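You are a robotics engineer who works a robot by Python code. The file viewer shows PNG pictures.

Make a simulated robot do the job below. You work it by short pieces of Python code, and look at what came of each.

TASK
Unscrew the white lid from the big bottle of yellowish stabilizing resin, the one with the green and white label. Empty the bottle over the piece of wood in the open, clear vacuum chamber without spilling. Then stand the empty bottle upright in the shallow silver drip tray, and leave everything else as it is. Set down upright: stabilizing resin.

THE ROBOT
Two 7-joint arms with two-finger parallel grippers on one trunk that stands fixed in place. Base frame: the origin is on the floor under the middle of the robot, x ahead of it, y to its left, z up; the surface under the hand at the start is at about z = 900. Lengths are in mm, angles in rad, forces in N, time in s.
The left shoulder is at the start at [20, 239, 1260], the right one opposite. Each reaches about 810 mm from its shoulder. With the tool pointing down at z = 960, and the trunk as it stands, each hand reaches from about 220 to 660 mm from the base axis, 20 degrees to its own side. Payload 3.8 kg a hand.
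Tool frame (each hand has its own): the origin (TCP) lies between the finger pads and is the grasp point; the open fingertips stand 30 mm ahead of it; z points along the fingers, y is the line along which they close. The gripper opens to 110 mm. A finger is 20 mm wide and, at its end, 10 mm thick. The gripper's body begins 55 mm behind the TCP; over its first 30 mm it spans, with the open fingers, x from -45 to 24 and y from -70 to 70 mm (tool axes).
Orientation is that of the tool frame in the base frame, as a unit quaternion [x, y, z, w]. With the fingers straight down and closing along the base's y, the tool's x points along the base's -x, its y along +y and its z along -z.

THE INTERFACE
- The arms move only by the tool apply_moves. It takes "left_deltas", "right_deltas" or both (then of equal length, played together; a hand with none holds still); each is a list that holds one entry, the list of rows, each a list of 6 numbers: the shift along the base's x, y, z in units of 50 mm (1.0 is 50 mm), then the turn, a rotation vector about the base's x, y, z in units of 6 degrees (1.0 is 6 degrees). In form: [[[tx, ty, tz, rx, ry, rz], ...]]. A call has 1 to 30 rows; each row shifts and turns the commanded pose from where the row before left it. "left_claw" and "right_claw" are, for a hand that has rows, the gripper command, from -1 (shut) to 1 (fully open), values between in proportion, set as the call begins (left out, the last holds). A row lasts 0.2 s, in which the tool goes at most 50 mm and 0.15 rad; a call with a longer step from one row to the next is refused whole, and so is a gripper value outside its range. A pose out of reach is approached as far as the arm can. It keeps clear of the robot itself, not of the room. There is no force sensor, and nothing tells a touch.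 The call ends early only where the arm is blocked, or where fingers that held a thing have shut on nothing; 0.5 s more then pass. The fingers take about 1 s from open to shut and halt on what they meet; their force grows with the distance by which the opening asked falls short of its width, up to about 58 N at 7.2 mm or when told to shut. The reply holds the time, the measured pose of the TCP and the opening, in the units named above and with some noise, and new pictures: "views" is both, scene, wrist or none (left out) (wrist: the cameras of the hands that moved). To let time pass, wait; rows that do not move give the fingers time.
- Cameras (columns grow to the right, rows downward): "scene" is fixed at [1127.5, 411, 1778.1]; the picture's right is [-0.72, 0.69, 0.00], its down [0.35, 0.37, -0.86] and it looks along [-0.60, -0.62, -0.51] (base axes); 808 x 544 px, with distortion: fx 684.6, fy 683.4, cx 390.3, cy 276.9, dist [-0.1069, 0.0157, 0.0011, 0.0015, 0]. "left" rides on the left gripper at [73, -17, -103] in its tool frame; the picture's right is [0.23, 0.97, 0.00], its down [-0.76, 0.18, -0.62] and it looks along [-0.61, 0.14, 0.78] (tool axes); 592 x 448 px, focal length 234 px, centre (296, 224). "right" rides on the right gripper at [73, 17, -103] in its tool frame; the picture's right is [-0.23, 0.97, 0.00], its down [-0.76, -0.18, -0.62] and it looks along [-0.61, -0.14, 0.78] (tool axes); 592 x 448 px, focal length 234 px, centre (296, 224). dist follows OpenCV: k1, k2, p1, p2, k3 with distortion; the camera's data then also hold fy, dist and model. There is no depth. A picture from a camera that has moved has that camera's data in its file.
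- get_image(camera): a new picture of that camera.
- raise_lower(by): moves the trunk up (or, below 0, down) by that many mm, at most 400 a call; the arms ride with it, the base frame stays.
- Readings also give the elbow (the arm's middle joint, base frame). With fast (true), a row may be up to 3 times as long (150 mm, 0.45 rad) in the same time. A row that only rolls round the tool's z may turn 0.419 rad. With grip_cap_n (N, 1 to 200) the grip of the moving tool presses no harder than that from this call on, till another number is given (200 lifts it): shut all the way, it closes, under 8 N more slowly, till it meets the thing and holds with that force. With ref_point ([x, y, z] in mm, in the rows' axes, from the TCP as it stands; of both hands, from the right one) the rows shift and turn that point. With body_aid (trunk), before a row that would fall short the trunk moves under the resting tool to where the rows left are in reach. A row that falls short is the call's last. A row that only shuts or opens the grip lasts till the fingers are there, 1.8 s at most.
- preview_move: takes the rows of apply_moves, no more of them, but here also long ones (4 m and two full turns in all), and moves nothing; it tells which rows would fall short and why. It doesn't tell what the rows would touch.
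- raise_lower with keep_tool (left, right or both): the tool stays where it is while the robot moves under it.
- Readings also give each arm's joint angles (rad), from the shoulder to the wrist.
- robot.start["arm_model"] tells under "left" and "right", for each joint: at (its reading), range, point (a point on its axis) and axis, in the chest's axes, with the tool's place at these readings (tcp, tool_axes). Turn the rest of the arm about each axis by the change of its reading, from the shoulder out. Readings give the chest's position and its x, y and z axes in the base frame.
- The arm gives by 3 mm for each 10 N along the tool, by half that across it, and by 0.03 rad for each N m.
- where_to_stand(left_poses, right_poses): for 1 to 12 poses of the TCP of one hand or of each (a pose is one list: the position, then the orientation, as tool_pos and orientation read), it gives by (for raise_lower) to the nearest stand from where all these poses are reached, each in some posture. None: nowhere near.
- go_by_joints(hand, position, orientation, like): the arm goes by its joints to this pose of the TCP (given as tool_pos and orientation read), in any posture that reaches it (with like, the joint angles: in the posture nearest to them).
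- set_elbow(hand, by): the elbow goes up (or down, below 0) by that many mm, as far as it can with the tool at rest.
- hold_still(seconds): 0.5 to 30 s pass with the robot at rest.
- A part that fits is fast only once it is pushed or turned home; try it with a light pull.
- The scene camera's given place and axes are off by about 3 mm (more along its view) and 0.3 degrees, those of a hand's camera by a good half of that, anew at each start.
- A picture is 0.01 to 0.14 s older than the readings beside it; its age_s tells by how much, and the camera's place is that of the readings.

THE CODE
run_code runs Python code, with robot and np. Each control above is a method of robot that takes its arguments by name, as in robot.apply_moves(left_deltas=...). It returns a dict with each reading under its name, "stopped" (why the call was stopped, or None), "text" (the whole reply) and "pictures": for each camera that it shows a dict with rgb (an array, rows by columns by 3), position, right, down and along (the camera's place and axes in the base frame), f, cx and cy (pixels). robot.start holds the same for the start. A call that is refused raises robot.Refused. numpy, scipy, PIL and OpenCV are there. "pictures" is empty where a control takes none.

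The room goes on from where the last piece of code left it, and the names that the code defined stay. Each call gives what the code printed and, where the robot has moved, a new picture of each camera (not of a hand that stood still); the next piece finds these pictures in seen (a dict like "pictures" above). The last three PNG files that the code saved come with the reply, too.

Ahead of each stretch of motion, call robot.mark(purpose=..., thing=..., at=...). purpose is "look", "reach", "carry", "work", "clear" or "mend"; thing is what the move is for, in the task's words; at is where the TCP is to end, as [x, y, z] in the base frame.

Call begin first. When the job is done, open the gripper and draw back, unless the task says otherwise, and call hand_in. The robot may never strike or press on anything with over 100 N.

Request:
begin()

```text
The code runs in /workdir/runs/start0.
t: 0.0
left_tool_pos: [354.8, -35.9, 1438.6]
left_orientation: [0.0, 1.0, 0.0, 0.0]
left_opening: 109.9
left_joint angles: [2.337, -0.014, -1.445, 1.031, -0.913, 2.011, -1.895]
left_elbow: [250.5, 207.3, 1486.3]
right_tool_pos: [285.6, -406.9, 1479.4]
right_orientation: [-0.001, 1.0, 0.0, 0.0]
right_opening: 110.2
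right_joint angles: [0.079, 2.482, 0.337, 1.374, -0.654, 2.011, -2.991]
right_elbow: [26.4, -430.7, 1521.2]
trunk travel left (down, up): [-356.0, 214.0]
chest position: [0.2, 0.7, 1259.2]
chest axes: [[1.0, 0.0, 0.0], [0.0, 1.0, 0.0], [0.0, 0.0, 1.0]]
at 0 s; pictures: scene, right, left
```

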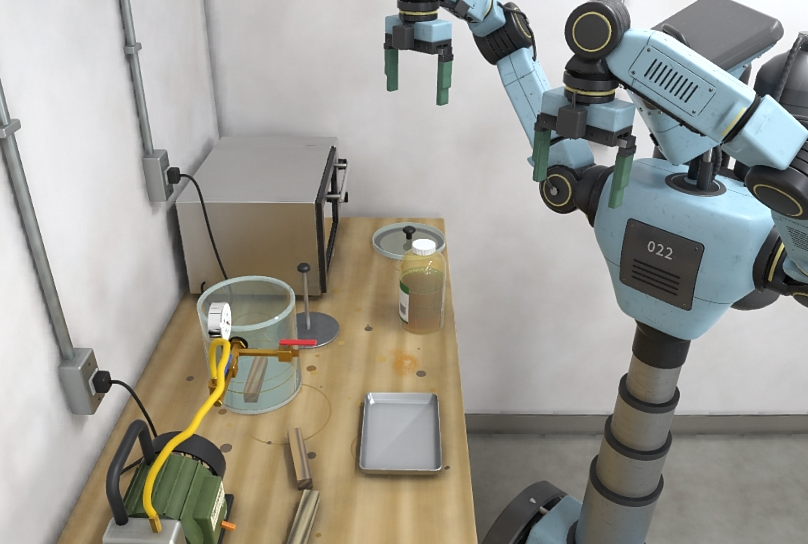

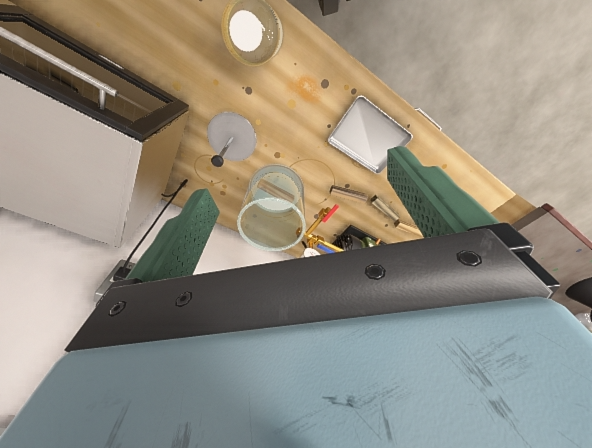

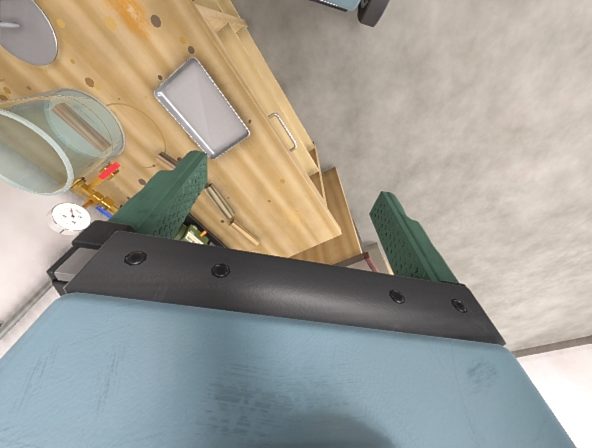

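```python
import cv2, json
from PIL import Image
S=robot.start
for k,v in S.items():
    if k not in('pictures',): print(k, v)
P0=S['pictures']
for c in P0:
    print(c,{k:v for k,v in P0[c].items() if k!='rgb'})
def crop(p,box,sc,name):
    im=Image.fromarray(p['rgb']).crop(box); im=im.resize((im.width*sc,im.height*sc),Image.BICUBIC); im.save(name)
crop(P0['scene'],(170,200,490,500),4,'a.png')
crop(P0['right'],(180,0,440,260),4,'b.png')
crop(P0['left'],(0,0,280,260),4,'c.png')
```

```text
stopped None
text t: 0.0
left_tool_pos: [354.8, -35.9, 1438.6]
left_orientation: [0.0, 1.0, 0.0, 0.0]
left_opening: 109.9
left_joint angles: [2.337, -0.014, -1.445, 1.031, -0.913, 2.011, -1.895]
left_elbow: [250.5, 207.3, 1486.3]
right_tool_pos: [285.6, -406.9, 1479.4]
right_orientation: [-0.001, 1.0, 0.0, 0.0]
right_opening: 110.2
right_joint angles: [0.079, 2.482, 0.337, 1.374, -0.654, 2.011, -2.991]
right_elbow: [26.4, -430.7, 1521.2]
trunk travel left (down, up): [-356.0, 214.0]
chest position: [0.2, 0.7, 1259.2]
chest axes: [[1.0, 0.0, 0.0], [0.0, 1.0, 0.0], [0.0, 0.0, 1.0]]
t 0.0
left_tool_pos [354.8, -35.9, 1438.6]
left_orientation [0.0, 1.0, 0.0, 0.0]
left_opening 109.9
left_joint angles [2.337, -0.014, -1.445, 1.031, -0.913, 2.011, -1.895]
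left_elbow [250.5, 207.3, 1486.3]
right_tool_pos [285.6, -406.9, 1479.4]
right_orientation [-0.001, 1.0, 0.0, 0.0]
right_opening 110.2
right_joint angles [0.079, 2.482, 0.337, 1.374, -0.654, 2.011, -2.991]
right_elbow [26.4, -430.7, 1521.2]
trunk travel left (down, up) [-356.0, 214.0]
chest position [0.2, 0.7, 1259.2]
chest axes [[1.0, 0.0, 0.0], [0.0, 1.0, 0.0], [0.0, 0.0, 1.0]]
arm_model {'left': {'at': [2.33647, -0.01344, -1.44601, 1.03097, -0.91333, 2.00992, -1.8949], 'range': [[-1.15192, 2.96706], [-0.40143, 2.56563], [-2.56563, 2.56563], [0.03491, 2.51327], [-2.86234, 2.86234], [-2.00713, 2.00713], [-3.00197, 3.00197]], 'point': [[20.0, 169.8, 0.0], [20.0, 238.8, 0.0], [89.7, 237.5, 67.0], [249.5, 205.1, 225.8], [296.7, 138.2, 282.7], [355.0, -35.5, 368.7], [355.1, -35.5, 313.7]], 'axis': [[0.0, -1.0, 0.0], [-0.6931, 0.0, 0.7209], [-0.7208, 0.0134, -0.693], [0.6865, -0.1245, -0.7164], [-0.2882, 0.858, -0.4252], [0.948, 0.3184, 0.0], [0.0, 0.0001, 1.0]], 'slides': [False, False, False, False, False, False, False], 'tcp': [355.1, -35.5, 178.7], 'tool_axes': [[-1.0, 0.0001, 0.0], [0.0001, 1.0, -0.0001], [0.0, -0.0001, -1.0]]}, 'right': {'at': [0.07871, 2.48151, 0.33755, 1.37375, -0.65397, 2.00992, -2.99115], 'range': [[-1.15192, 2.96706], [-0.40143, 2.56563], [-2.56563, 2.56563], [0.03491, 2.51327], [-2.86234, 2.86234], [-2.00713, 2.00713], [-3.00197, 3.00197]], 'point': [[20.0, -169.8, 0.0], [20.0, -238.8, 0.0], [14.0, -298.1, 76.2], [27.3, -428.8, 262.1], [105.4, -435.1, 323.8], [286.4, -407.5, 409.9], [286.4, -407.4, 354.9]], 'axis': [[0.0, -1.0, 0.0], [-0.9969, 0.0, -0.0786], [-0.0621, -0.6132, 0.7875], [-0.3757, 0.7453, 0.5508], [0.8946, 0.1365, 0.4255], [-0.151, 0.9885, 0.0003], [0.0003, 0.0003, -1.0]], 'slides': [False, False, False, False, False, False, False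], 'tcp': [286.5, -407.4, 219.9], 'tool_axes': [[-1.0, -0.001, -0.0003], [-0.001, 1.0, 0.0003], [0.0003, 0.0003, -1.0]]}}
scene {'position': array([1127.5,  411. , 1778.1]), 'right': array([-0.723 ,  0.6909,  0.    ]), 'down': array([ 0.3494,  0.3657, -0.8627]), 'along': array([-0.596 , -0.6237, -0.5058]), 'f': 684.6, 'cx': 390.3, 'cy': 276.9, 'fy': 683.4, 'dist': array([-0.1069,  0.0157,  0.0011,  0.0015,  0.    ]), 'model': 'radial', 'age_s': 0.1}
right {'position': array([ 213. , -391.8, 1582.7]), 'right': array([2.270e-01, 9.739e-01, 5.000e-04]), 'down': array([ 0.7617, -0.1778,  0.6231]), 'along': array([ 0.6069, -0.1411, -0.7821]), 'f': 233.9, 'cx': 296.0, 'cy': 224.0, 'age_s': 0.025}
left {'position': array([ 282. ,  -52.6, 1541.4]), 'right': array([-2.281e-01,  9.737e-01, -9.000e-04]), 'down': array([0.76  , 0.1786, 0.6249]), 'along': array([ 0.6086,  0.1419, -0.7806]), 'f': 233.9, 'cx': 296.0, 'cy': 224.0, 'age_s': 0.015}
at 0 s; pictures: a.png, b.png, c.png
```

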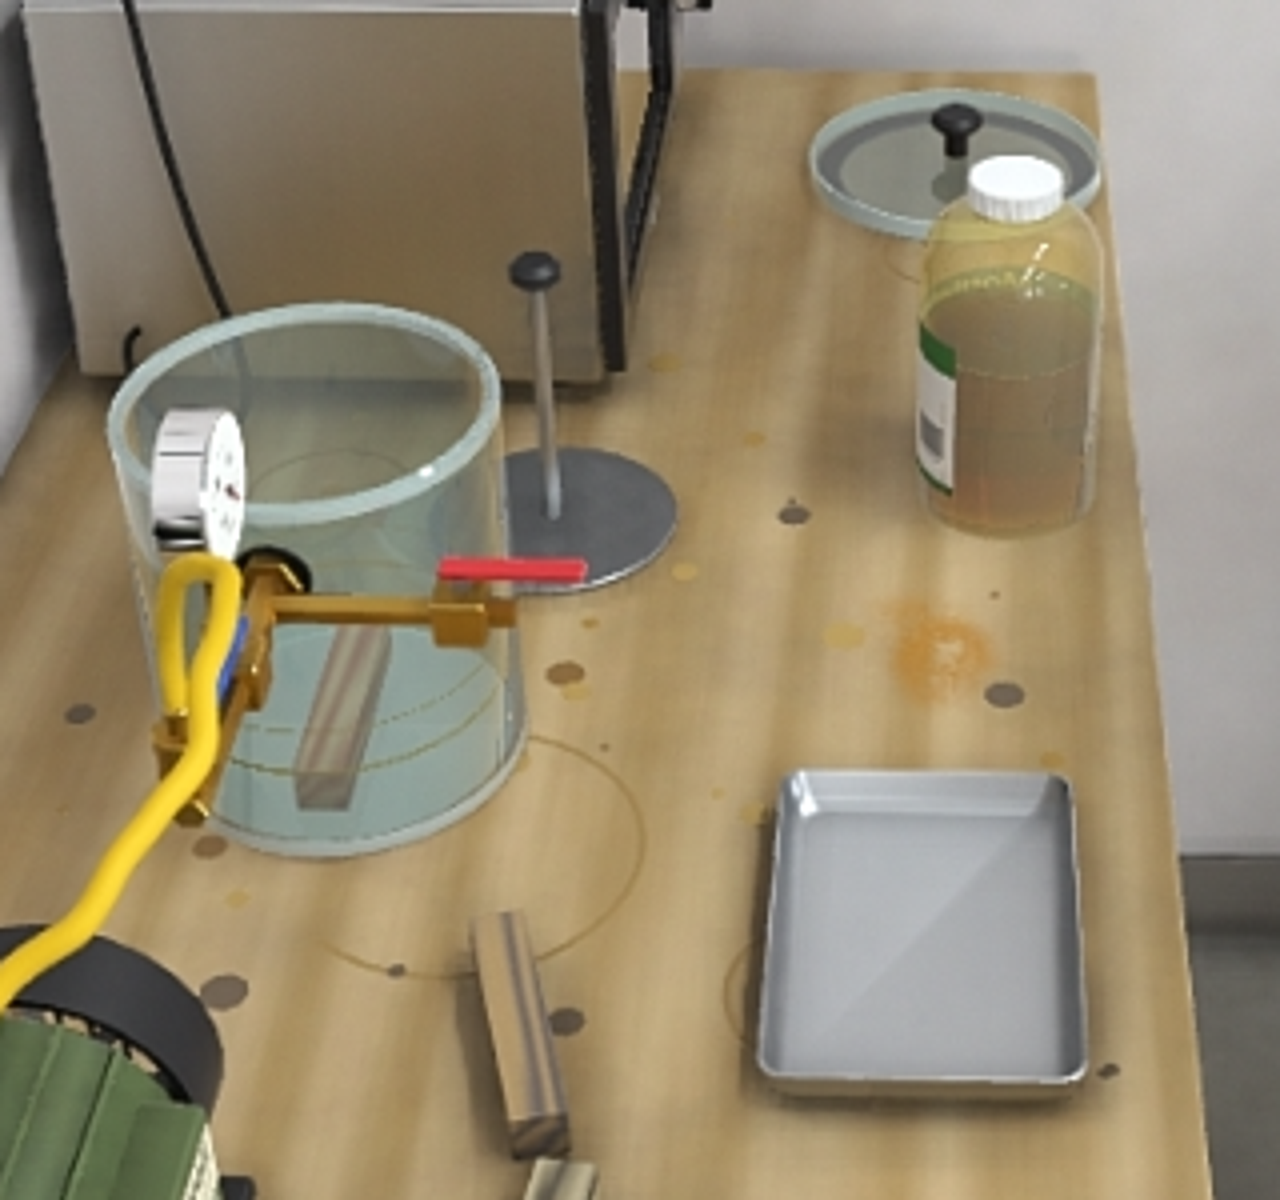

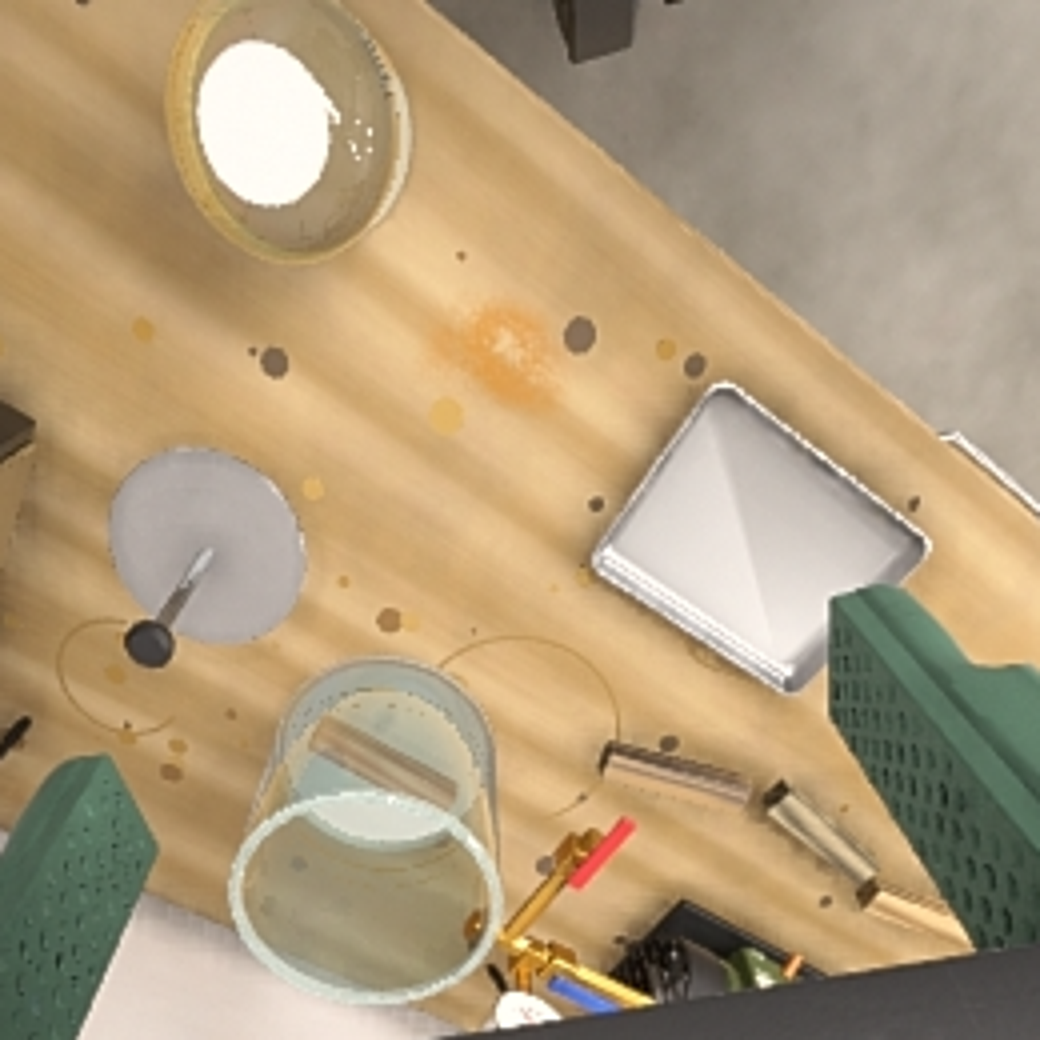

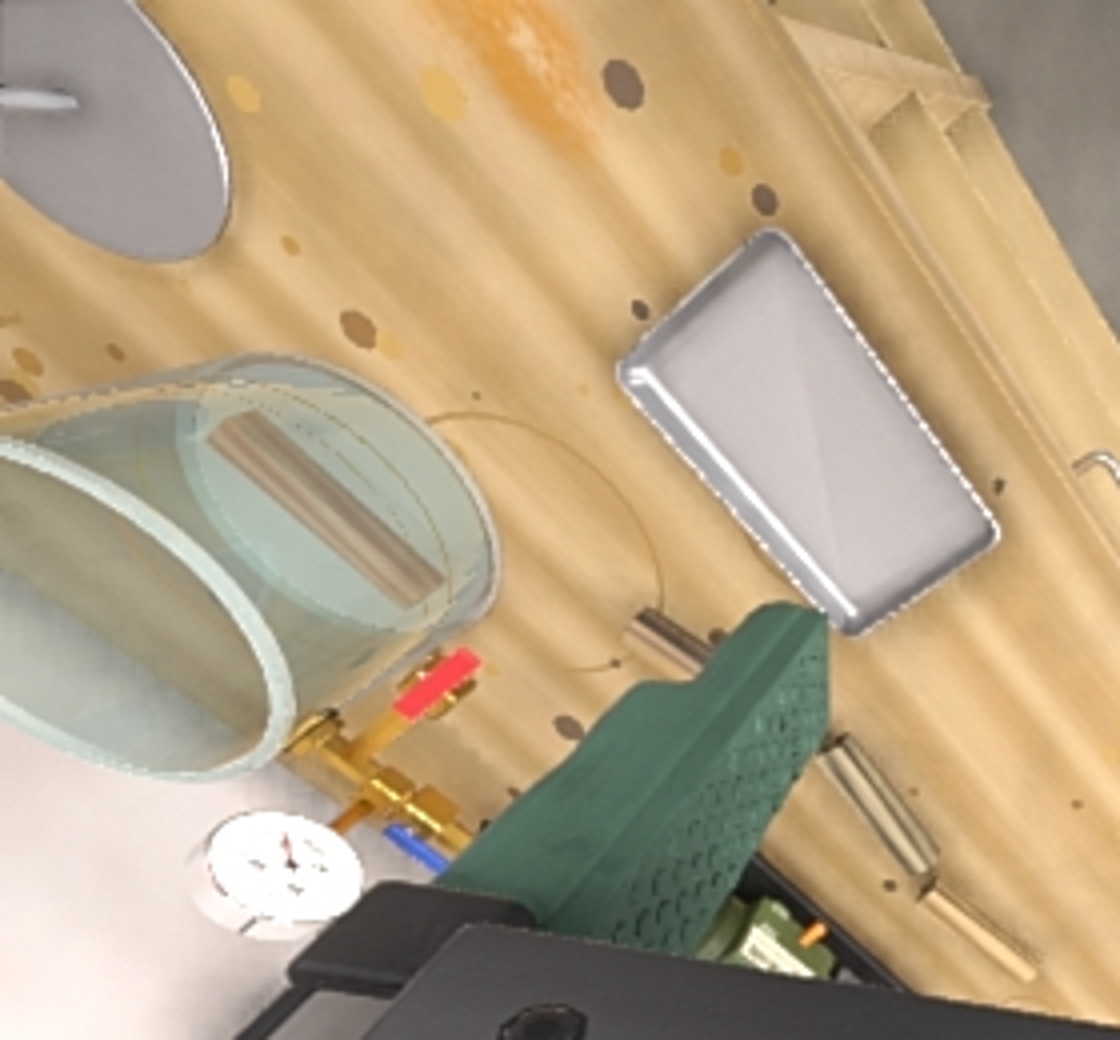

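```python
from scipy.spatial.transform import Rotation as R
from scipy.optimize import least_squares
np.set_printoptions(precision=1,suppress=True,linewidth=160)
def ray(p,u,v):
    if 'dist' in p:
        K=np.array([[p['f'],0,p['cx']],[0,p['fy'],p['cy']],[0,0,1]])
        x,y=cv2.undistortPoints(np.array([[[u,v]]],float),K,np.array(p['dist']))[0,0]
    else: x,y=(u-p['cx'])/p['f'],(v-p['cy'])/p['f']
    d=x*np.array(p['right'])+y*np.array(p['down'])+np.array(p['along'])
    return np.array(p['position'],float),d/np.linalg.norm(d)
def proj(p,X):
    X=np.atleast_2d(X)-p['position']
    z=X@p['along'];x=X@p['right']/z;y=X@p['down']/z
    if 'dist' in p:
        k1,k2,p1,p2,k3=p['dist'];r2=x*x+y*y;s=1+k1*r2+k2*r2**2
        x,y=x*s+2*p1*x*y+p2*(r2+2*x*x),y*s+p1*(r2+2*y*y)+2*p2*x*y
    return np.stack([p['cx']+p['f']*x,p['cy']+p.get('fy',p['f'])*y],1)
def onz(p,u,v,z):
    o,d=ray(p,u,v);return o+d*(z-o[2])/d[2]
def tri(*obs):
    A=np.zeros((3,3));b=np.zeros(3);rs=[]
    for p,u,v in obs:
        o,d=ray(p,u,v);M=np.eye(3)-np.outer(d,d);A+=M;b+=M@o;rs.append((o,M))
    X=np.linalg.solve(A,b);return X,np.array([np.linalg.norm(M@(X-o)) for o,M in rs])
s,r,l=P0['scene'],P0['right'],P0['left']
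A=lambda u,v:(s,170+u/4-.5,200+v/4-.5)
B=lambda u,v:(r,180+u/4-.5,v/4-.5)
C=lambda u,v:(l,u/4-.5,v/4-.5)
print('spot1',tri(A(1004,694),B(580,334),C(623,84)))
print('spot2',tri(A(565,672),B(389,620),C(358,329)))
print('spot3',tri(A(794,514),B(274,362)))
print('spot4',tri(A(1108,1071),B(914,503),C(998,485)))
print('spot5',tri(A(209,847),B(546,865),C(568,727)))
print('captop',tri(A(1016,176),B(262,123)))
print('knob',tri(A(535,270),B(149,644)))
print('chamber top',tri(A(305,412),B(366,897)))
print('tray',tri(A(783,772),B(592,562),C(617,372)),tri(A(1070,774),B(724,380),C(773,226)),tri(A(1088,1083),B(934,546),C(1003,537)),tri(A(757,1078),B(792,694),C(848,638)))
print('gauge',tri(A(228,485),C(285,865)))
print('red',tri(A(585,568),B(628,822),C(472,657)))
```

```text
spot1 (array([ 319.8, -342.7,  902.7]), array([1.9, 3.8, 3.1]))
spot2 (array([ 471.4, -510.9,  902.1]), array([2.6, 3.5, 3.1]))
spot3 (array([ 288.4, -536.3,  903. ]), array([2.3, 2.3]))
spot4 (array([ 473. , -132.1,  901.5]), array([1.1, 3.3, 2.3]))
spot5 (array([ 702.5, -435. ,  946.2]), array([30.5, 12.2, 23.3]))
captop (array([ 187.1, -468.8, 1106.1]), array([1.7, 1.7]))
knob (array([ 390.6, -624.2, 1064. ]), array([2.1, 2.1]))
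chamber top (array([ 580.5, -548.1, 1092.3]), array([3.4, 3.4]))
tray (array([ 456.2, -357.1,  920.1]), array([3.5, 3.4, 2.6])) (array([ 361.1, -260.8,  924.7]), array([0.6, 3.5, 3. ])) (array([ 498.5, -122.9,  919.9]), array([0.4, 2.5, 2.6])) (array([ 594.1, -221.6,  916.6]), array([2.1, 3.9, 2. ]))
gauge (array([ 678.6, -450.1, 1145.8]), array([1.3, 1.3]))
red (array([ 561.8, -365.6, 1089.4]), array([1.6, 2.5, 3. ]))
at 0 s; pictures: none, as the robot has not moved
```

```python
def avg(cam,n=6):
    ps=[robot.get_image(camera=cam)['pictures'][cam] for i in range(n)]
    p=dict(ps[-1]);p['rgb']=np.mean([q['rgb'] for q in ps],0).astype(np.uint8)
    for k in('position','right','down','along'): p[k]=np.mean([q[k] for q in ps],0)
    return p
s=avg('scene');r=avg('right');l=avg('left')
from PIL import ImageDraw
def view(p,box,sc,name,curves=(),grid=0):
    im=Image.fromarray(p['rgb']).crop(box); im=im.resize((im.width*sc,im.height*sc),Image.BICUBIC)
    d=ImageDraw.Draw(im)
    for c in curves:
        q=(proj(p,c)+.5-np.array(box[:2]))*sc
        for a in q: d.ellipse([a[0]-1,a[1]-1,a[0]+1,a[1]+1],fill='red')
    if grid:
        for u in range(-(-box[0]//grid)*grid,box[2],grid):
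            x=(u+.5-box[0])*sc; d.line([x,0,x,8],fill='blue'); d.text((x+2,8),str(u),fill='blue')
        for v in range(-(-box[1]//grid)*grid,box[3],grid):
            y=(v+.5-box[1])*sc; d.line([0,y,8,y],fill='blue'); d.text((10,y-4),str(v),fill='blue')
    im.save(name)
def circ(c,rad,n=60):
    t=np.linspace(0,2*np.pi,n,endpoint=False);return np.array(c)+rad*np.stack([np.cos(t),np.sin(t),0*t],1)
view(s,(385,228,465,343),10,'a.png',grid=10)
view(r,(210,0,300,80),12,'b.png',grid=10)
print(r['position'],r['along'],l['position'])
```

```text
[ 213.  -391.8 1582.7] [ 0.6 -0.1 -0.8] [ 282.   -52.6 1541.4]
at 0 s; pictures: a.png, b.png
```

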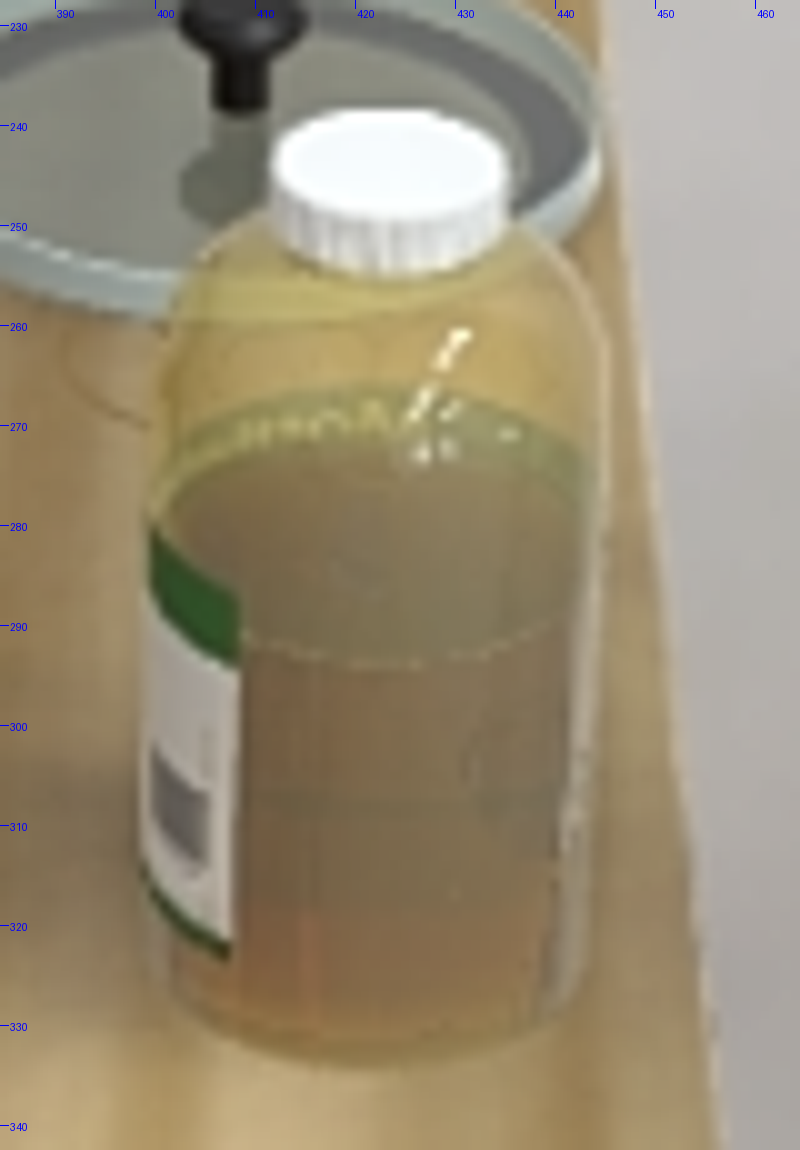

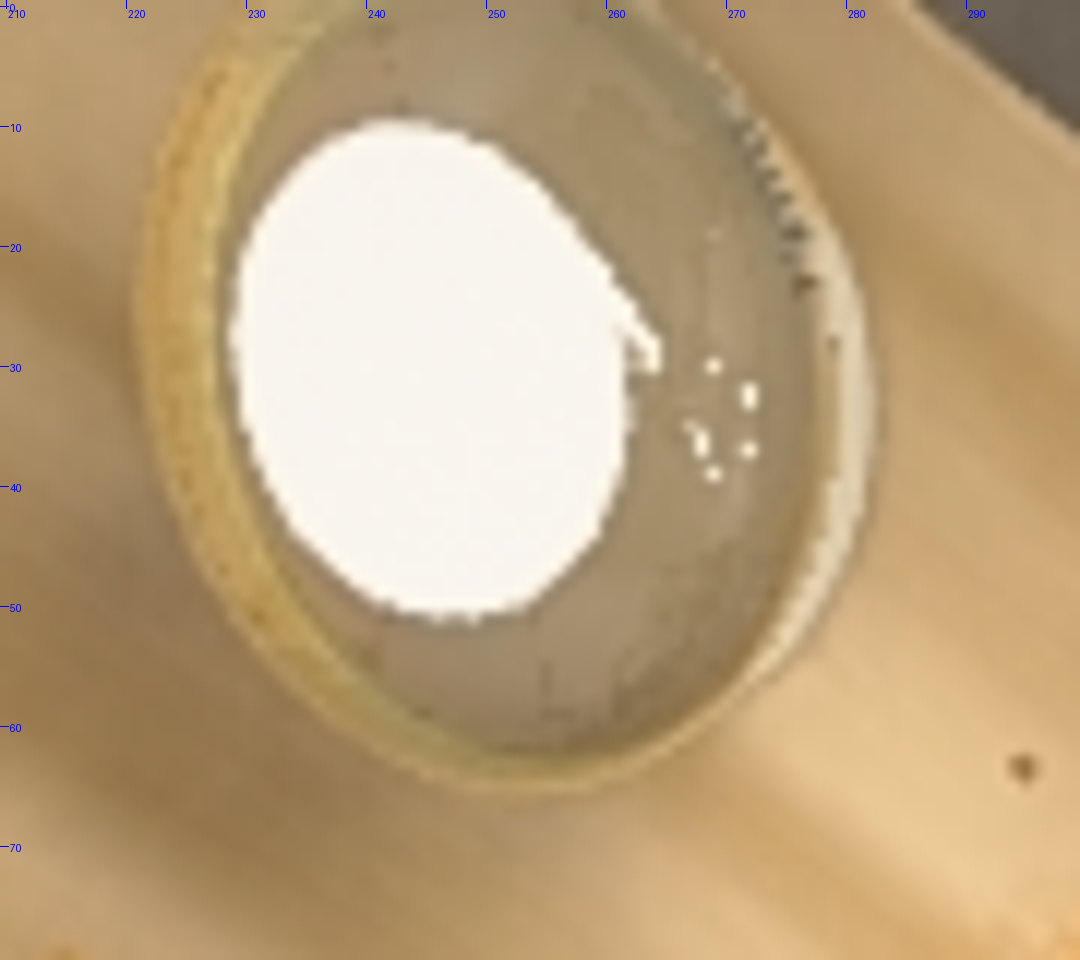

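```python
def blob(p,u,v,rad=7):
    g=p['rgb'].astype(float)[...,0]
    for it in range(3):
        u0,v0=int(round(u)),int(round(v));w=g[v0-rad:v0+rad+1,u0-rad:u0+rad+1]
        bg=np.median(np.r_[w[0],w[-1],w[:,0],w[:,-1]]);m=np.clip(bg-w-0.3*(bg-w.min()),0,None)
        yy,xx=np.mgrid[v0-rad:v0+rad+1,u0-rad:u0+rad+1];u,v=(m*xx).sum()/m.sum(),(m*yy).sum()/m.sum()
    return u,v
A=lambda u,v:('s',170+u/4-.5,200+v/4-.5)
B=lambda u,v:('r',180+u/4-.5,v/4-.5)
C=lambda u,v:('l',u/4-.5,v/4-.5)
cams={'s':s,'r':r,'l':l}
marks=[([A(1004,694),B(580,334),C(623,84)],8),([A(565,672),B(389,620),C(358,329)],7),([A(794,514),B(274,362)],0),([A(1108,1071),B(914,503),C(998,485)],3),([A(995,595),B(461,256)],3),([A(604,747),B(474,631),C(476,396)],2),([A(396,971),B(582,798),C(615,664)],2)]
obs=[[(c,)+(blob(cams[c],u,v,rd) if rd else (u,v)) for c,u,v in m] for m,rd in marks]
nt=len(obs)
obs+=[[('s',423.4,243.8),('r',245.0,30.6)],[A(535,270),B(149,644)],[A(228,485),C(285,865)]]
def pert(p,x):
    q=dict(p);Rm=R.from_rotvec(x[3:]).as_matrix();q['position']=p['position']+x[:3]
    for k in('right','down','along'):q[k]=Rm@p[k]
    return q
X0=np.array([tri(*[(cams[c],u,v) for c,u,v in o])[0] for o in obs])
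def res(x,off):
    cs={c:pert(cams[c],x[6*i:6*i+6]) for i,c in enumerate('srl')};X=x[19:].reshape(-1,3);e=[]
    for i,o in enumerate(obs):
        for c,u,v in o: e+=list((proj(cs[c],X[i])[0]-[u+off,v+off])/(0.3 if i<nt else 0.7))
        if i<nt:e.append((X[i,2]-x[18])/0.2)
    e+=list(x[:3]/3)+list(x[3:6]/0.004)+list(x[6:9]/1.5)+list(x[9:12]/0.0025)+list(x[12:15]/1.5)+list(x[15:18]/0.0025)+[(x[18]-900)/4]
    return e
for off in(0.5,0):
    so=least_squares(res,np.r_[np.zeros(18),900,X0.ravel()],args=(off,),x_scale='jac');x=so.x
    print(off,so.cost,[ (x[6*i:6*i+3],np.degrees(x[6*i+3:6*i+6]).round(2).tolist()) for i in range(3)],x[18]);print(x[19:].reshape(-1,3))
xs=x[:6].copy()
s2,r2,l2=[pert(cams[c],x[6*i:6*i+6]) for i,c in enumerate('srl')];ZT=x[18]
uw=lambda X:np.array([(X[0]+X[1])*.7071,(X[0]-X[1])*.7071,X[2]])
for n,p,a in[('edge',s2,A(1098,75)),('edge',s2,A(1150,560)),('edge',s2,A(1181,850)),('edge',s2,A(1212,1195)),('edge',r2,B(425,0)),('edge',r2,B(940,440)),('oven',s2,A(625,385)),('oven',s2,A(82,390))]:
    X=onz(p,a[1],a[2],ZT);print(n,X,uw(X))
cap=x[19:].reshape(-1,3)[nt];bx,by=cap[:2]
cv=[circ(cap,25),circ(cap-[0,0,14],25),circ([bx,by,ZT],48),circ([bx,by,ZT+155],50),circ([bx,by,ZT+102],46)]
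view(s2,(385,228,465,343),10,'a.png',cv);view(r2,(210,0,300,80),12,'b.png',cv)
```

```text
0.5 3.901487192902739 [(array([ 0.4, -1. , -0.4]), [0.11, -0.05, -0.0]), (array([ 1.3, -0.4, -0.7]), [-0.05, -0.08, 0.01]), (array([-1.4,  0.7,  0.9]), [-0.02, 0.09, -0.04])] 899.654135866707
[[ 321.  -341.8  899.6]
 [ 473.3 -510.4  899.7]
 [ 290.9 -535.5  899.7]
 [ 475.6 -130.9  899.7]
 [ 263.3 -405.4  899.6]
 [ 495.6 -450.2  899.7]
 [ 663.  -391.8  899.7]
 [ 189.  -468.5 1101.9]
 [ 393.2 -623.2 1061.9]
 [ 679.1 -450.3 1143.3]]
0 4.860831928547195 [(array([-0.1, -1.4, -0.7]), [0.14, -0.1, -0.03]), (array([ 1.5, -0.5, -0.6]), [-0.07, -0.11, 0.01]), (array([-1.4,  0.9,  1. ]), [-0.01, 0.1, -0.04])] 898.2220886609326
[[ 320.4 -343.   898.2]
 [ 472.8 -512.   898.2]
 [ 290.3 -537.   898.2]
 [ 475.1 -132.1  898.2]
 [ 262.7 -406.7  898.2]
 [ 495.1 -451.7  898.2]
 [ 662.5 -393.4  898.2]
 [ 188.6 -469.5 1101. ]
 [ 392.7 -624.6 1060.9]
 [ 678.7 -451.5 1142.4]]
edge [-254.  -803.9  898.2] [-748.1  388.9  898.2]
edge [ 178.7 -370.3  898.2] [-135.5  388.2  898.2]
edge [ 344.8 -203.4  898.2] [100.  387.7 898.2]
edge [495.5 -55.1 898.2] [311.4 389.4 898.2]
edge [ 149.3 -399.6  898.2] [-177.   388.2  898.2]
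edge [ 435.4 -116.6  898.2] [225.4 390.3 898.2]
oven [ 272.4 -709.3  898.2] [-308.9  694.1  898.2]
oven [ 516.  -933.3  898.2] [-295.1 1024.8  898.2]
at 0 s; pictures: a.png, b.png
```

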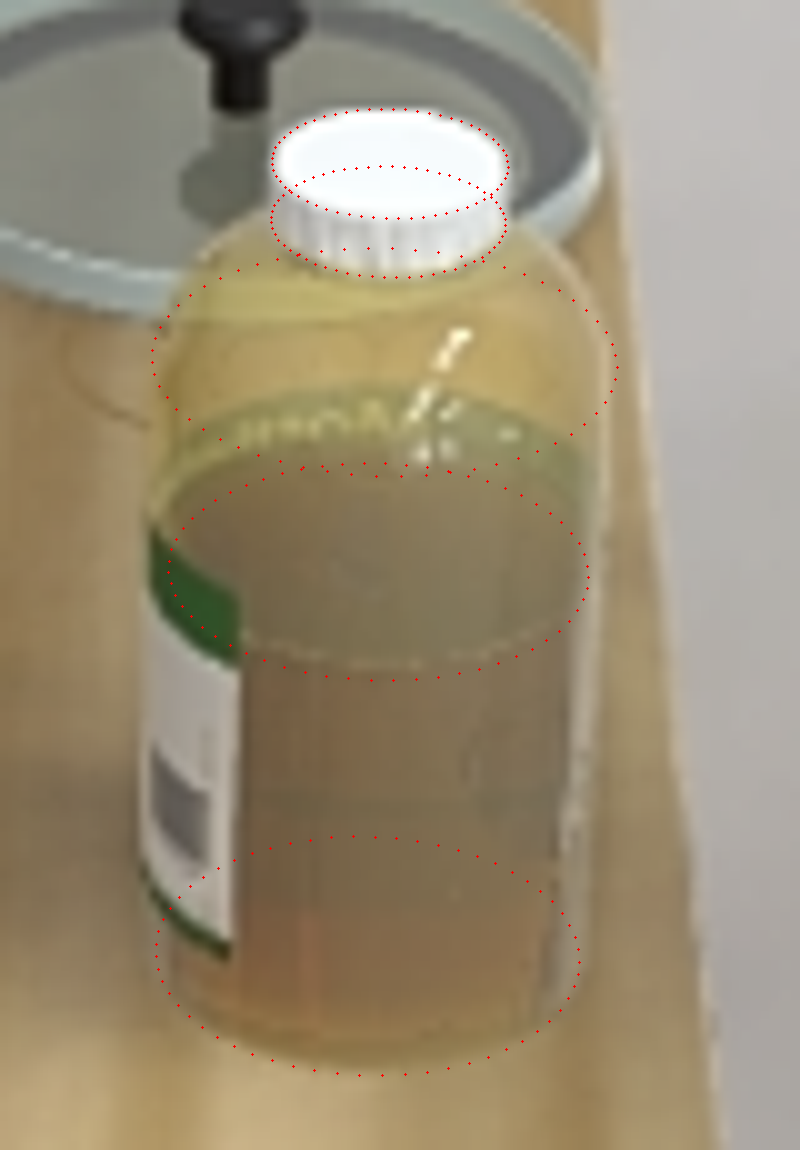

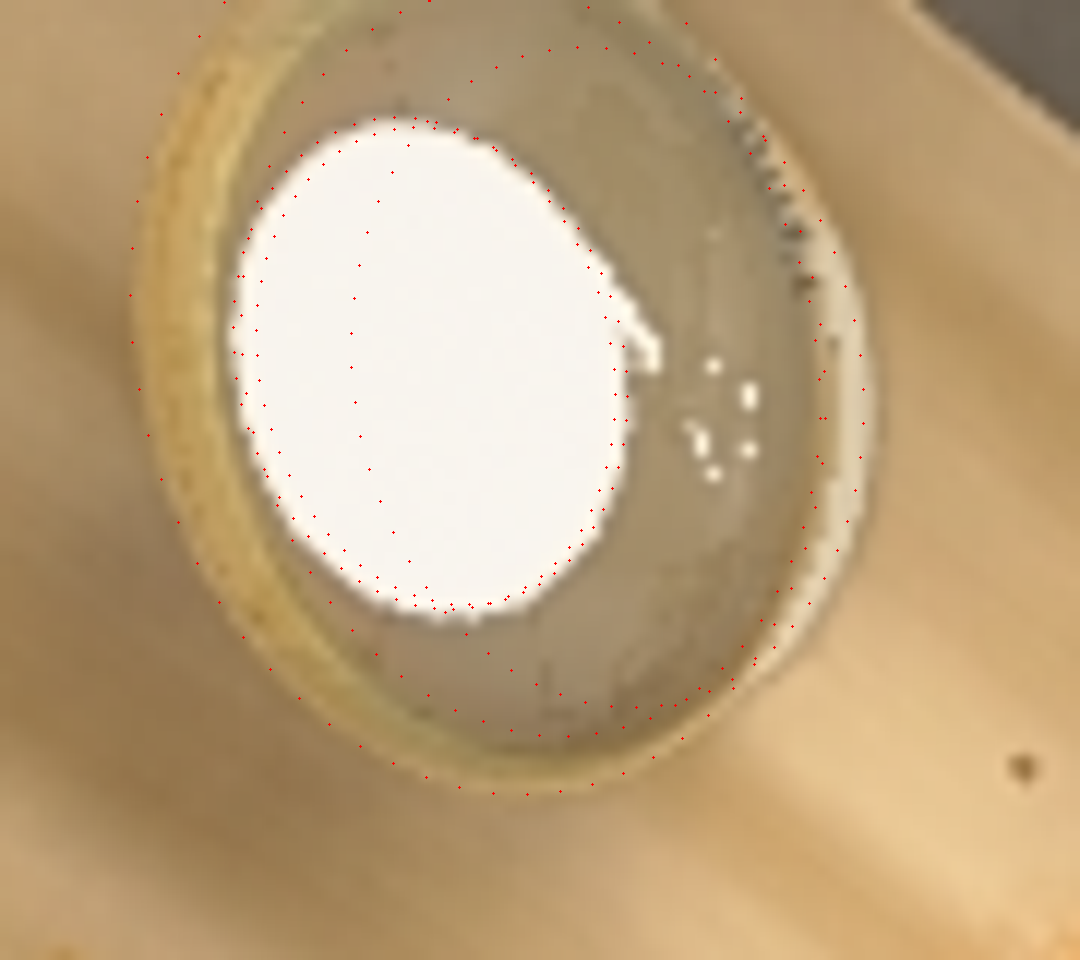

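```python
so=least_squares(res,np.r_[np.zeros(18),900,X0.ravel()],args=(0.5,),x_scale='jac');XC=so.x
def half(p):
    q=dict(p);q['cx']=p['cx']-.5;q['cy']=p['cy']-.5;return q
def SC(p): return half(pert(p,XC[:6]))
s2,r2,l2=[half(pert(cams[c],XC[6*i:6*i+6])) for i,c in enumerate('srl')];ZT=900
c2={'s':s2,'r':r2,'l':l2}
rim=[A(108,425),A(330,302),A(502,395),A(290,526),A(430,487),A(180,335),A(440,322),B(229,890),B(370,790),B(502,900),B(370,1004),C(0,436),C(297,715),C(180,781),C(150,505),C(0,722)]
def rr(x):
    return [np.hypot(*(onz(c2[c],u,v,x[2])[:2]-x[:2]))-x[3] for c,u,v in rim]
f=least_squares(rr,[580,-548,1090,88]);print(f.x,f.fun);CH=f.x
cv=[circ(CH[:3],CH[3]),circ(CH[:3],CH[3]-8),circ([CH[0],CH[1],900],CH[3])]
view(s2,(180,255,350,425),6,'a.png',cv)
T=lambda *o:tri(*[(c2[c],u,v) for c,u,v in o])[0]
tr=np.array([T(A(783,772),B(592,562),C(617,372)),T(A(1070,774),B(724,380),C(773,226)),T(A(1088,1083),B(934,546),C(1003,537)),T(A(757,1078),B(792,694),C(848,638))]);print(tr,tr.mean(0),[uw(t) for t in tr])
X=T(('s',321,203),('r',141,142));print('oven top corner',X,uw(X))
X=T(('s',176,202),('r',119,247));print('oven top back',X,uw(X))
AM=S['arm_model']
def fk(h,q,cz=1259.2):
    m=AM[h];Rm=np.eye(3);t=np.zeros(3);pts=[]
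    for i in range(7):
        p=np.array(m['point'][i]);a=np.array(m['axis'][i]);a=a/np.linalg.norm(a)
        pts.append(Rm@p+t+[0,0,cz])
        Ri=R.from_rotvec(a*(q[i]-m['at'][i])).as_matrix()
        t=t+Rm@(p-Ri@p);Rm=Rm@Ri
    return Rm@np.array(m['tcp'])+t+[0,0,cz],Rm@np.array(m['tool_axes']).T,np.array(pts)
def ik(h,p,Rt,q0,cz=1259.2,w=1.0):
    lo,hi=np.array(AM[h]['range']).T;q0=np.clip(q0,lo+1e-3,hi-1e-3)
    def e(q):
        a,b,_=fk(h,q,cz);return np.r_[a-p,300*R.from_matrix(b@Rt.T).as_rotvec(),w*(q-q0)]
    o=least_squares(e,q0,bounds=(lo,hi));return o.x,np.linalg.norm(o.fun[:6])
def Rside(phi,roll=0,pitch=0):
    f=np.radians(phi);z=np.array([np.cos(f),np.sin(f),0]);x=np.array([0,0,1.]);y=np.cross(z,x)
    M=np.stack([x,y,z],1)
    M=R.from_rotvec(-y*np.radians(pitch)).as_matrix()@M
    return R.from_rotvec(-z*np.radians(roll)).as_matrix()@M
def Rdown(yaw): return R.from_euler('z',yaw,degrees=True).as_matrix()@np.diag([-1.,1,-1])
np.set_printoptions(precision=2)
print(Rside(0,30)[:,0])
rng=np.random.default_rng(0)
for cz in(1259,1180):
  for phi in(-20,-45,-70):
    for back in(0,100):
        Rt=Rside(phi);p=np.array([189.5,-468.7,990])-back*Rt[:,2]
        q,e=ik('right',p,Rt,np.array([-.3,.6,0,2,0,0,0]),cz);print(cz,phi,back,q,round(e,1),fk('right',q,cz)[2][[3,5]].round().tolist())
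```

```text
[ 585.2 -545.4 1096.7   93.4] [-3.6  2.6 -1.3  3.9  1.9  3.3 -0.2 -2.2 -2.3 -2.9 -0.3 -1.7  1.3 -3.2  2.3  2.3]
[[ 457.6 -356.5  917.9]
 [ 362.2 -260.   922. ]
 [ 500.2 -121.6  917.9]
 [ 596.  -220.4  915. ]] [ 479.  -239.6  918.2] [array([ 71.5, 575.7, 917.9]), array([ 72.3, 439.9, 922. ]), array([267.8, 439.7, 917.9]), array([265.6, 577.3, 915. ])]
oven top corner [ 292.  -690.2 1160.7] [-281.6  694.5 1160.7]
oven top back [ 517.2 -920.  1156.7] [-284.9 1016.3 1156.7]
[0.   0.5  0.87]
1259 -20 0 [-1.15  0.24  0.5   2.27 -2.17 -0.35 -0.36] 0.0 [[-253.0, -328.0, 1109.0], [11.0, -404.0, 990.0]]
1259 -20 100 [-1.15 -0.08  0.53  2.21 -2.86 -0.48  0.2 ] 48.7 [[-264.0, -227.0, 1104.0], [-44.0, -368.0, 960.0]]
1259 -45 0 [-1.02  0.23  0.27  2.37 -1.41 -0.78 -1.31] 0.0 [[-232.0, -319.0, 1072.0], [55.0, -334.0, 990.0]]
1259 -45 100 [-1.15  0.8  -0.35  2.43 -1.58 -1.65 -1.14] 0.0 [[-180.0, -464.0, 1140.0], [-16.0, -264.0, 990.0]]
1259 -70 0 [-0.74  0.09  0.15  2.35 -1.38 -1.18 -1.63] 0.0 [[-174.0, -273.0, 1002.0], [124.0, -290.0, 990.0]]
1259 -70 100 [-0.88 -0.19 -0.08  2.4  -1.78 -1.13 -1.51] 0.0 [[-205.0, -175.0, 1035.0], [90.0, -196.0, 990.0]]
1180 -20 0 [-1.07  0.01  0.79  2.5  -1.17  0.09 -1.29] 0.0 [[-252.0, -262.0, 1006.0], [11.0, -404.0, 990.0]]
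1180 -20 100 [-1.15 -0.16  0.67  2.5  -2.86 -0.2   0.27] 71.3 [[-264.0, -206.0, 1028.0], [-18.0, -364.0, 965.0]]
1180 -45 0 [-1.08  0.29  0.37  2.51 -1.26 -0.82 -1.4 ] 28.8 [[-237.0, -343.0, 1012.0], [58.0, -347.0, 959.0]]
1180 -45 100 [-1.15  1.04 -0.47  2.51 -1.62 -1.91 -1.16] 45.7 [[-130.0, -510.0, 1085.0], [-24.0, -272.0, 937.0]]
1180 -70 0 [-0.68  0.15  0.18  2.51 -1.28 -1.26 -1.84] 22.4 [[-158.0, -293.0, 915.0], [136.0, -294.0, 967.0]]
1180 -70 100 [-0.82 -0.13 -0.16  2.51 -1.8  -1.23 -1.69] 35.4 [[-194.0, -192.0, 941.0], [105.0, -189.0, 951.0]]
at 0 s; pictures: a.png
```

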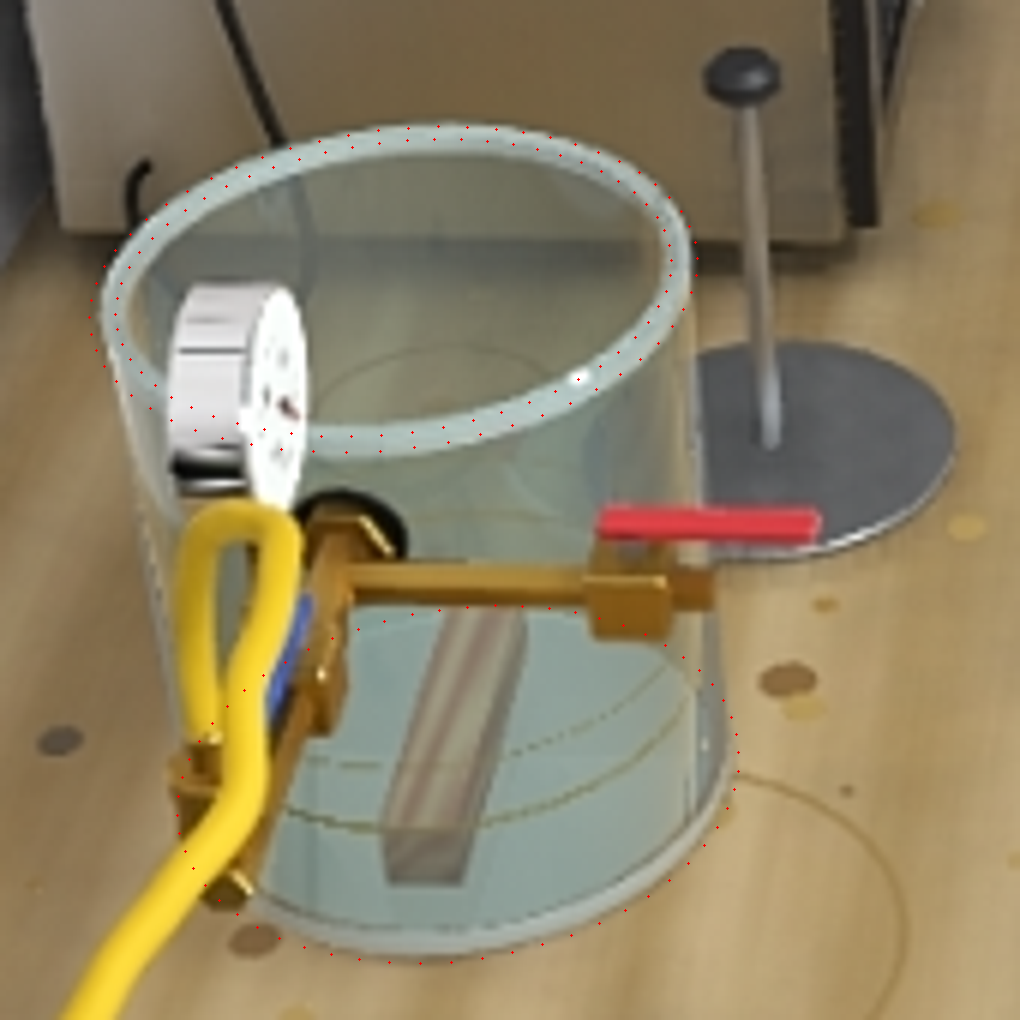

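```python
BOT=np.array([189.5,-468.7]);CH=np.array([584,-546,1096.]);TRAY=np.array([479,-239.6])
def xy(u,w,z): return np.array([(u+w)*.7071,(u-w)*.7071,z])
def box(x,y,z,st=10):
    g=[np.linspace(a,b,max(2,int((b-a)/st)+1)) for a,b in(x,y,z)];return np.array(np.meshgrid(*g)).reshape(3,-1).T
def handpts(op=110,h='right'):
    cy=17 if h=='right' else -17
    return np.vstack([box((-10,10),(op/2,op/2+16),(-55,30),5),box((-10,10),(-op/2-16,-op/2),(-55,30),5),box((-45,24),(-72,72),(-85,-55)),box((-45,45),(-72,72),(-135,-85)),box((45,98),(cy-25,cy+25),(-130,-80)),box((-50,50),(-50,50),(-240,-135),20)])
def dcyl(P,c,rad,z0,z1):
    a=np.hypot(P[:,0]-c[0],P[:,1]-c[1])-rad;b=np.maximum(P[:,2]-z1,z0-P[:,2])
    return np.where((a>0)&(b>0),np.hypot(a,b),np.maximum(a,b))
def dbox(P,u,w,z):
    Q=np.stack([(P[:,0]+P[:,1])*.7071,(P[:,0]-P[:,1])*.7071,P[:,2]],1);lo,hi=np.array([u,w,z]).T
    d=np.maximum(lo-Q,Q-hi);return np.linalg.norm(np.maximum(d,0),axis=1)+np.minimum(d.max(1),0)
def clear(P,bottle=True):
    D={'chamber':dcyl(P,CH,92,900,1096),'knob':dcyl(P,[393,-623],16,900,1072),'oven':dbox(P,(-750,-280),(645,1030),(900,1162)),'bench':dbox(P,(-750,1000),(388,1050),(0,900)),'gauge':dbox(P,(125,197),(795,830),(1060,1178)),'valve':dbox(P,(120,160),(650,820),(1050,1095))}
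    if bottle:D['bottle']=dcyl(P,BOT,50,900,1102)
    k=min(D,key=lambda k:D[k].min());return k,round(D[k].min())
def rows_of(ps,Rs):
    return [list(np.r_[(ps[i+1]-ps[i])/50,np.degrees(R.from_matrix(Rs[i+1]@Rs[i].T).as_rotvec())/6]) for i in range(len(ps)-1)]
def resample(fn,mm=42,rad=.14,n=None,ease=True):
    ts=np.linspace(0,1,401);pr=[fn(t) for t in ts]
    d=np.array([max(np.linalg.norm(pr[i+1][0]-pr[i][0])/mm,R.from_matrix(pr[i+1][1]@pr[i][1].T).magnitude()/rad) for i in range(400)])+1e-9
    c=np.r_[0,np.cumsum(d)]
    if ease:
        m=max(0,int(np.ceil(c[-1]-2.1)));w=np.r_[.35,.7,np.ones(m),.7,.35]
    else: w=np.ones(int(np.ceil(c[-1])))
    tt=np.interp(np.r_[0,np.cumsum(w)]/w.sum()*c[-1],c,ts);pr=[fn(t) for t in tt]
    return [a for a,b in pr],[b for a,b in pr]
def bez(Pn,t):
    Pn=[np.array(p,float) for p in Pn]
    while len(Pn)>1:Pn=[a*(1-t)+b*t for a,b in zip(Pn,Pn[1:])]
    return Pn[0]
print(Rside(180,0,90).round(2))
PHI=-70;GZ=988
p0=np.array(S['right_tool_pos']);Rg=Rside(PHI);pg=np.r_[BOT,GZ];pre=pg-95*Rg[:,2]
w0=p0+[0,0,190];w1=pre-190*Rg[:,2]
def f1(t):
    Rt=Rside(bez([180,30,PHI-5,PHI],t),0,bez([90,75,15,0],t))
    return bez([w0,[360,-300,1350],[330,-190,1020],w1],t)+190*Rt[:,2],Rt
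ps,Rs=resample(f1,mm=46,rad=.148,ease=False)
q=np.array(S['right_joint angles'])
for p,Rt in zip(ps,Rs):
    q,e=ik('right',p,Rt,q);print(p.round(),q,round(e,1),round(np.linalg.norm(p-190*Rt[:,2]-[20,-239,1259])),clear(handpts()@Rt.T+p),fk('right',q)[2][3].round())
print(len(ps))
idx=np.unique(np.linspace(0,len(ps)-1,28).round().astype(int))
rw=rows_of([ps[i] for i in idx]+[pg],[Rs[i] for i in idx]+[Rg])
print(robot.preview_move(right_deltas=[rw])['text'])
```

```text
[[-1.  0. -0.]
 [ 0.  1.  0.]
 [ 0.  0. -1.]]
[ 286. -407. 1479.] [ 0.08  2.49  0.33  1.38 -0.65  2.01 -2.99] 0.0 517 ('oven', 338) [  26. -427. 1522.]
[ 287. -401. 1462.] [ 0.11  2.5   0.28  1.45 -0.62  1.95 -2.84] 0.0 503 ('oven', 326) [  21. -426. 1523.]
[ 288. -393. 1444.] [ 0.12  2.51  0.23  1.53 -0.59  1.89 -2.69] 0.0 490 ('bottle', 313) [  16. -423. 1525.]
[ 288. -385. 1426.] [ 0.13  2.53  0.18  1.59 -0.55  1.83 -2.54] 0.0 476 ('bottle', 295) [  13. -419. 1528.]
[ 289. -376. 1408.] [ 0.14  2.55  0.13  1.66 -0.51  1.76 -2.4 ] 0.0 463 ('bottle', 277) [  11. -414. 1531.]
[ 290. -365. 1390.] [ 0.14  2.57  0.11  1.72 -0.48  1.7  -2.25] 0.0 450 ('bottle', 259) [  10. -412. 1533.]
[ 292. -354. 1372.] [ 0.14  2.57  0.09  1.78 -0.45  1.64 -2.09] 0.0 437 ('bottle', 241) [  12. -412. 1533.]
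[ 295. -342. 1354.] [ 0.13  2.57  0.08  1.84 -0.42  1.57 -1.93] 0.0 424 ('bottle', 226) [  15. -412. 1533.]
[ 299. -329. 1336.] [ 0.11  2.57  0.08  1.89 -0.4   1.49 -1.78] 0.0 411 ('bottle', 213) [  18. -413. 1532.]
[ 304. -316. 1318.] [ 0.1   2.57  0.07  1.94 -0.37  1.4  -1.63] 0.0 399 ('bottle', 204) [  23. -413. 1532.]
[ 310. -302. 1300.] [ 0.08  2.57  0.07  1.99 -0.35  1.3  -1.49] 0.0 387 ('bottle', 200) [  29. -413. 1532.]
[ 318. -290. 1282.] [ 0.05  2.57  0.07  2.04 -0.33  1.19 -1.35] 0.0 376 ('bottle', 201) [  36. -413. 1532.]
[ 327. -277. 1264.] [ 0.02  2.57  0.07  2.08 -0.32  1.08 -1.21] 0.0 365 ('bottle', 207) [  45. -413. 1531.]
[ 337. -266. 1246.] [-0.02  2.57  0.07  2.12 -0.32  0.95 -1.08] 0.0 354 ('valve', 204) [  54. -413. 1530.]
[ 349. -256. 1229.] [-0.06  2.57  0.07  2.16 -0.33  0.82 -0.94] 0.0 345 ('valve', 189) [  65. -413. 1529.]
[ 361. -248. 1211.] [-0.1   2.57  0.08  2.2  -0.37  0.68 -0.79] 0.0 335 ('valve', 174) [  77. -412. 1526.]
[ 374. -242. 1194.] [-0.15  2.57  0.09  2.23 -0.44  0.54 -0.6 ] 0.0 327 ('valve', 160) [  91. -412. 1523.]
[ 387. -239. 1177.] [-0.21  2.57  0.11  2.26 -0.59  0.4  -0.34] 0.0 319 ('valve', 146) [ 106. -412. 1519.]
[ 400. -237. 1161.] [-0.27  2.57  0.12  2.29 -0.93  0.28  0.09] 0.0 312 ('valve', 133) [ 122. -411. 1514.]
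[ 412. -239. 1145.] [-0.34  2.57  0.14  2.31 -1.57  0.23  0.83] 0.0 305 ('valve', 118) [ 138. -411. 1507.]
[ 423. -243. 1129.] [-0.47  2.38  0.29  2.33 -1.99  0.49  1.26] 0.0 300 ('valve', 106) [ 153. -455. 1460.]
[ 431. -249. 1114.] [-0.59  2.3   0.39  2.35 -2.22  0.66  1.51] 0.0 295 ('valve', 95) [ 167. -471. 1430.]
[ 437. -258. 1099.] [-0.7   2.27  0.45  2.36 -2.38  0.82  1.72] 0.0 292 ('valve', 89) [ 182. -476. 1409.]
[ 440. -269. 1084.] [-0.81  2.27  0.5   2.37 -2.51  0.97  1.9 ] 0.0 289 ('valve', 88) [ 196. -476. 1392.]
[ 440. -281. 1071.] [-0.9   2.29  0.52  2.38 -2.61  1.13  2.06] 0.0 287 ('valve', 93) [ 211. -473. 1377.]
[ 435. -295. 1057.] [-0.99  2.31  0.53  2.38 -2.67  1.29  2.21] 0.0 286 ('valve', 101) [ 225. -467. 1362.]
[ 425. -309. 1045.] [-1.08  2.34  0.54  2.38 -2.71  1.46  2.34] 0.0 286 ('valve', 118) [ 240. -460. 1347.]
[ 411. -324. 1033.] [-1.15  2.4   0.52  2.38 -2.71  1.61  2.5 ] 0.0 287 ('bench', 109) [ 256. -446. 1336.]
[ 391. -338. 1022.] [-1.15  2.57  0.39  2.38 -2.61  1.7   2.78] 2.0 288 ('bench', 99) [ 284. -405. 1347.]
[ 365. -351. 1011.] [-1.15  2.57  0.35  2.41 -2.55  1.78  2.89] 22.2 289 ('bottle', 88) [ 283. -406. 1346.]
[ 332. -362. 1002.] [-1.15  2.57  0.31  2.45 -2.47  1.86  3.  ] 44.0 291 ('bottle', 57) [ 283. -407. 1345.]
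[ 291. -370.  994.] [-1.15  2.51  0.3   2.48 -2.41  1.95  3.  ] 74.0 292 ('bottle', 15) [ 274. -423. 1341.]
[ 247. -375.  988.] [-1.15  2.4   0.25  2.51 -2.44  2.01  3.  ] 104.4 291 ('bottle', -13) [ 254. -450. 1332.]
[ 202. -378.  986.] [-1.15  2.33  0.17  2.51 -2.49  2.01  3.  ] 135.8 288 ('bottle', 1) [ 238. -470. 1324.]
[ 157. -379.  988.] [-1.15  2.2   0.02  2.51 -2.68  2.01  3.  ] 165.5 283 ('bottle', 35) [ 205. -500. 1309.]
35
right hand would fall short: row 23, 24, 25, 26, 27, 28 (row 23: joint 1, 2 at its end (1 is at the shoulder); short by 29.0 mm and 0.14 rad; another posture of the arm reaches the last pose; with body_aid the robot looks for a place from which the rows are in reach)
at 0 s; pictures: scene
```

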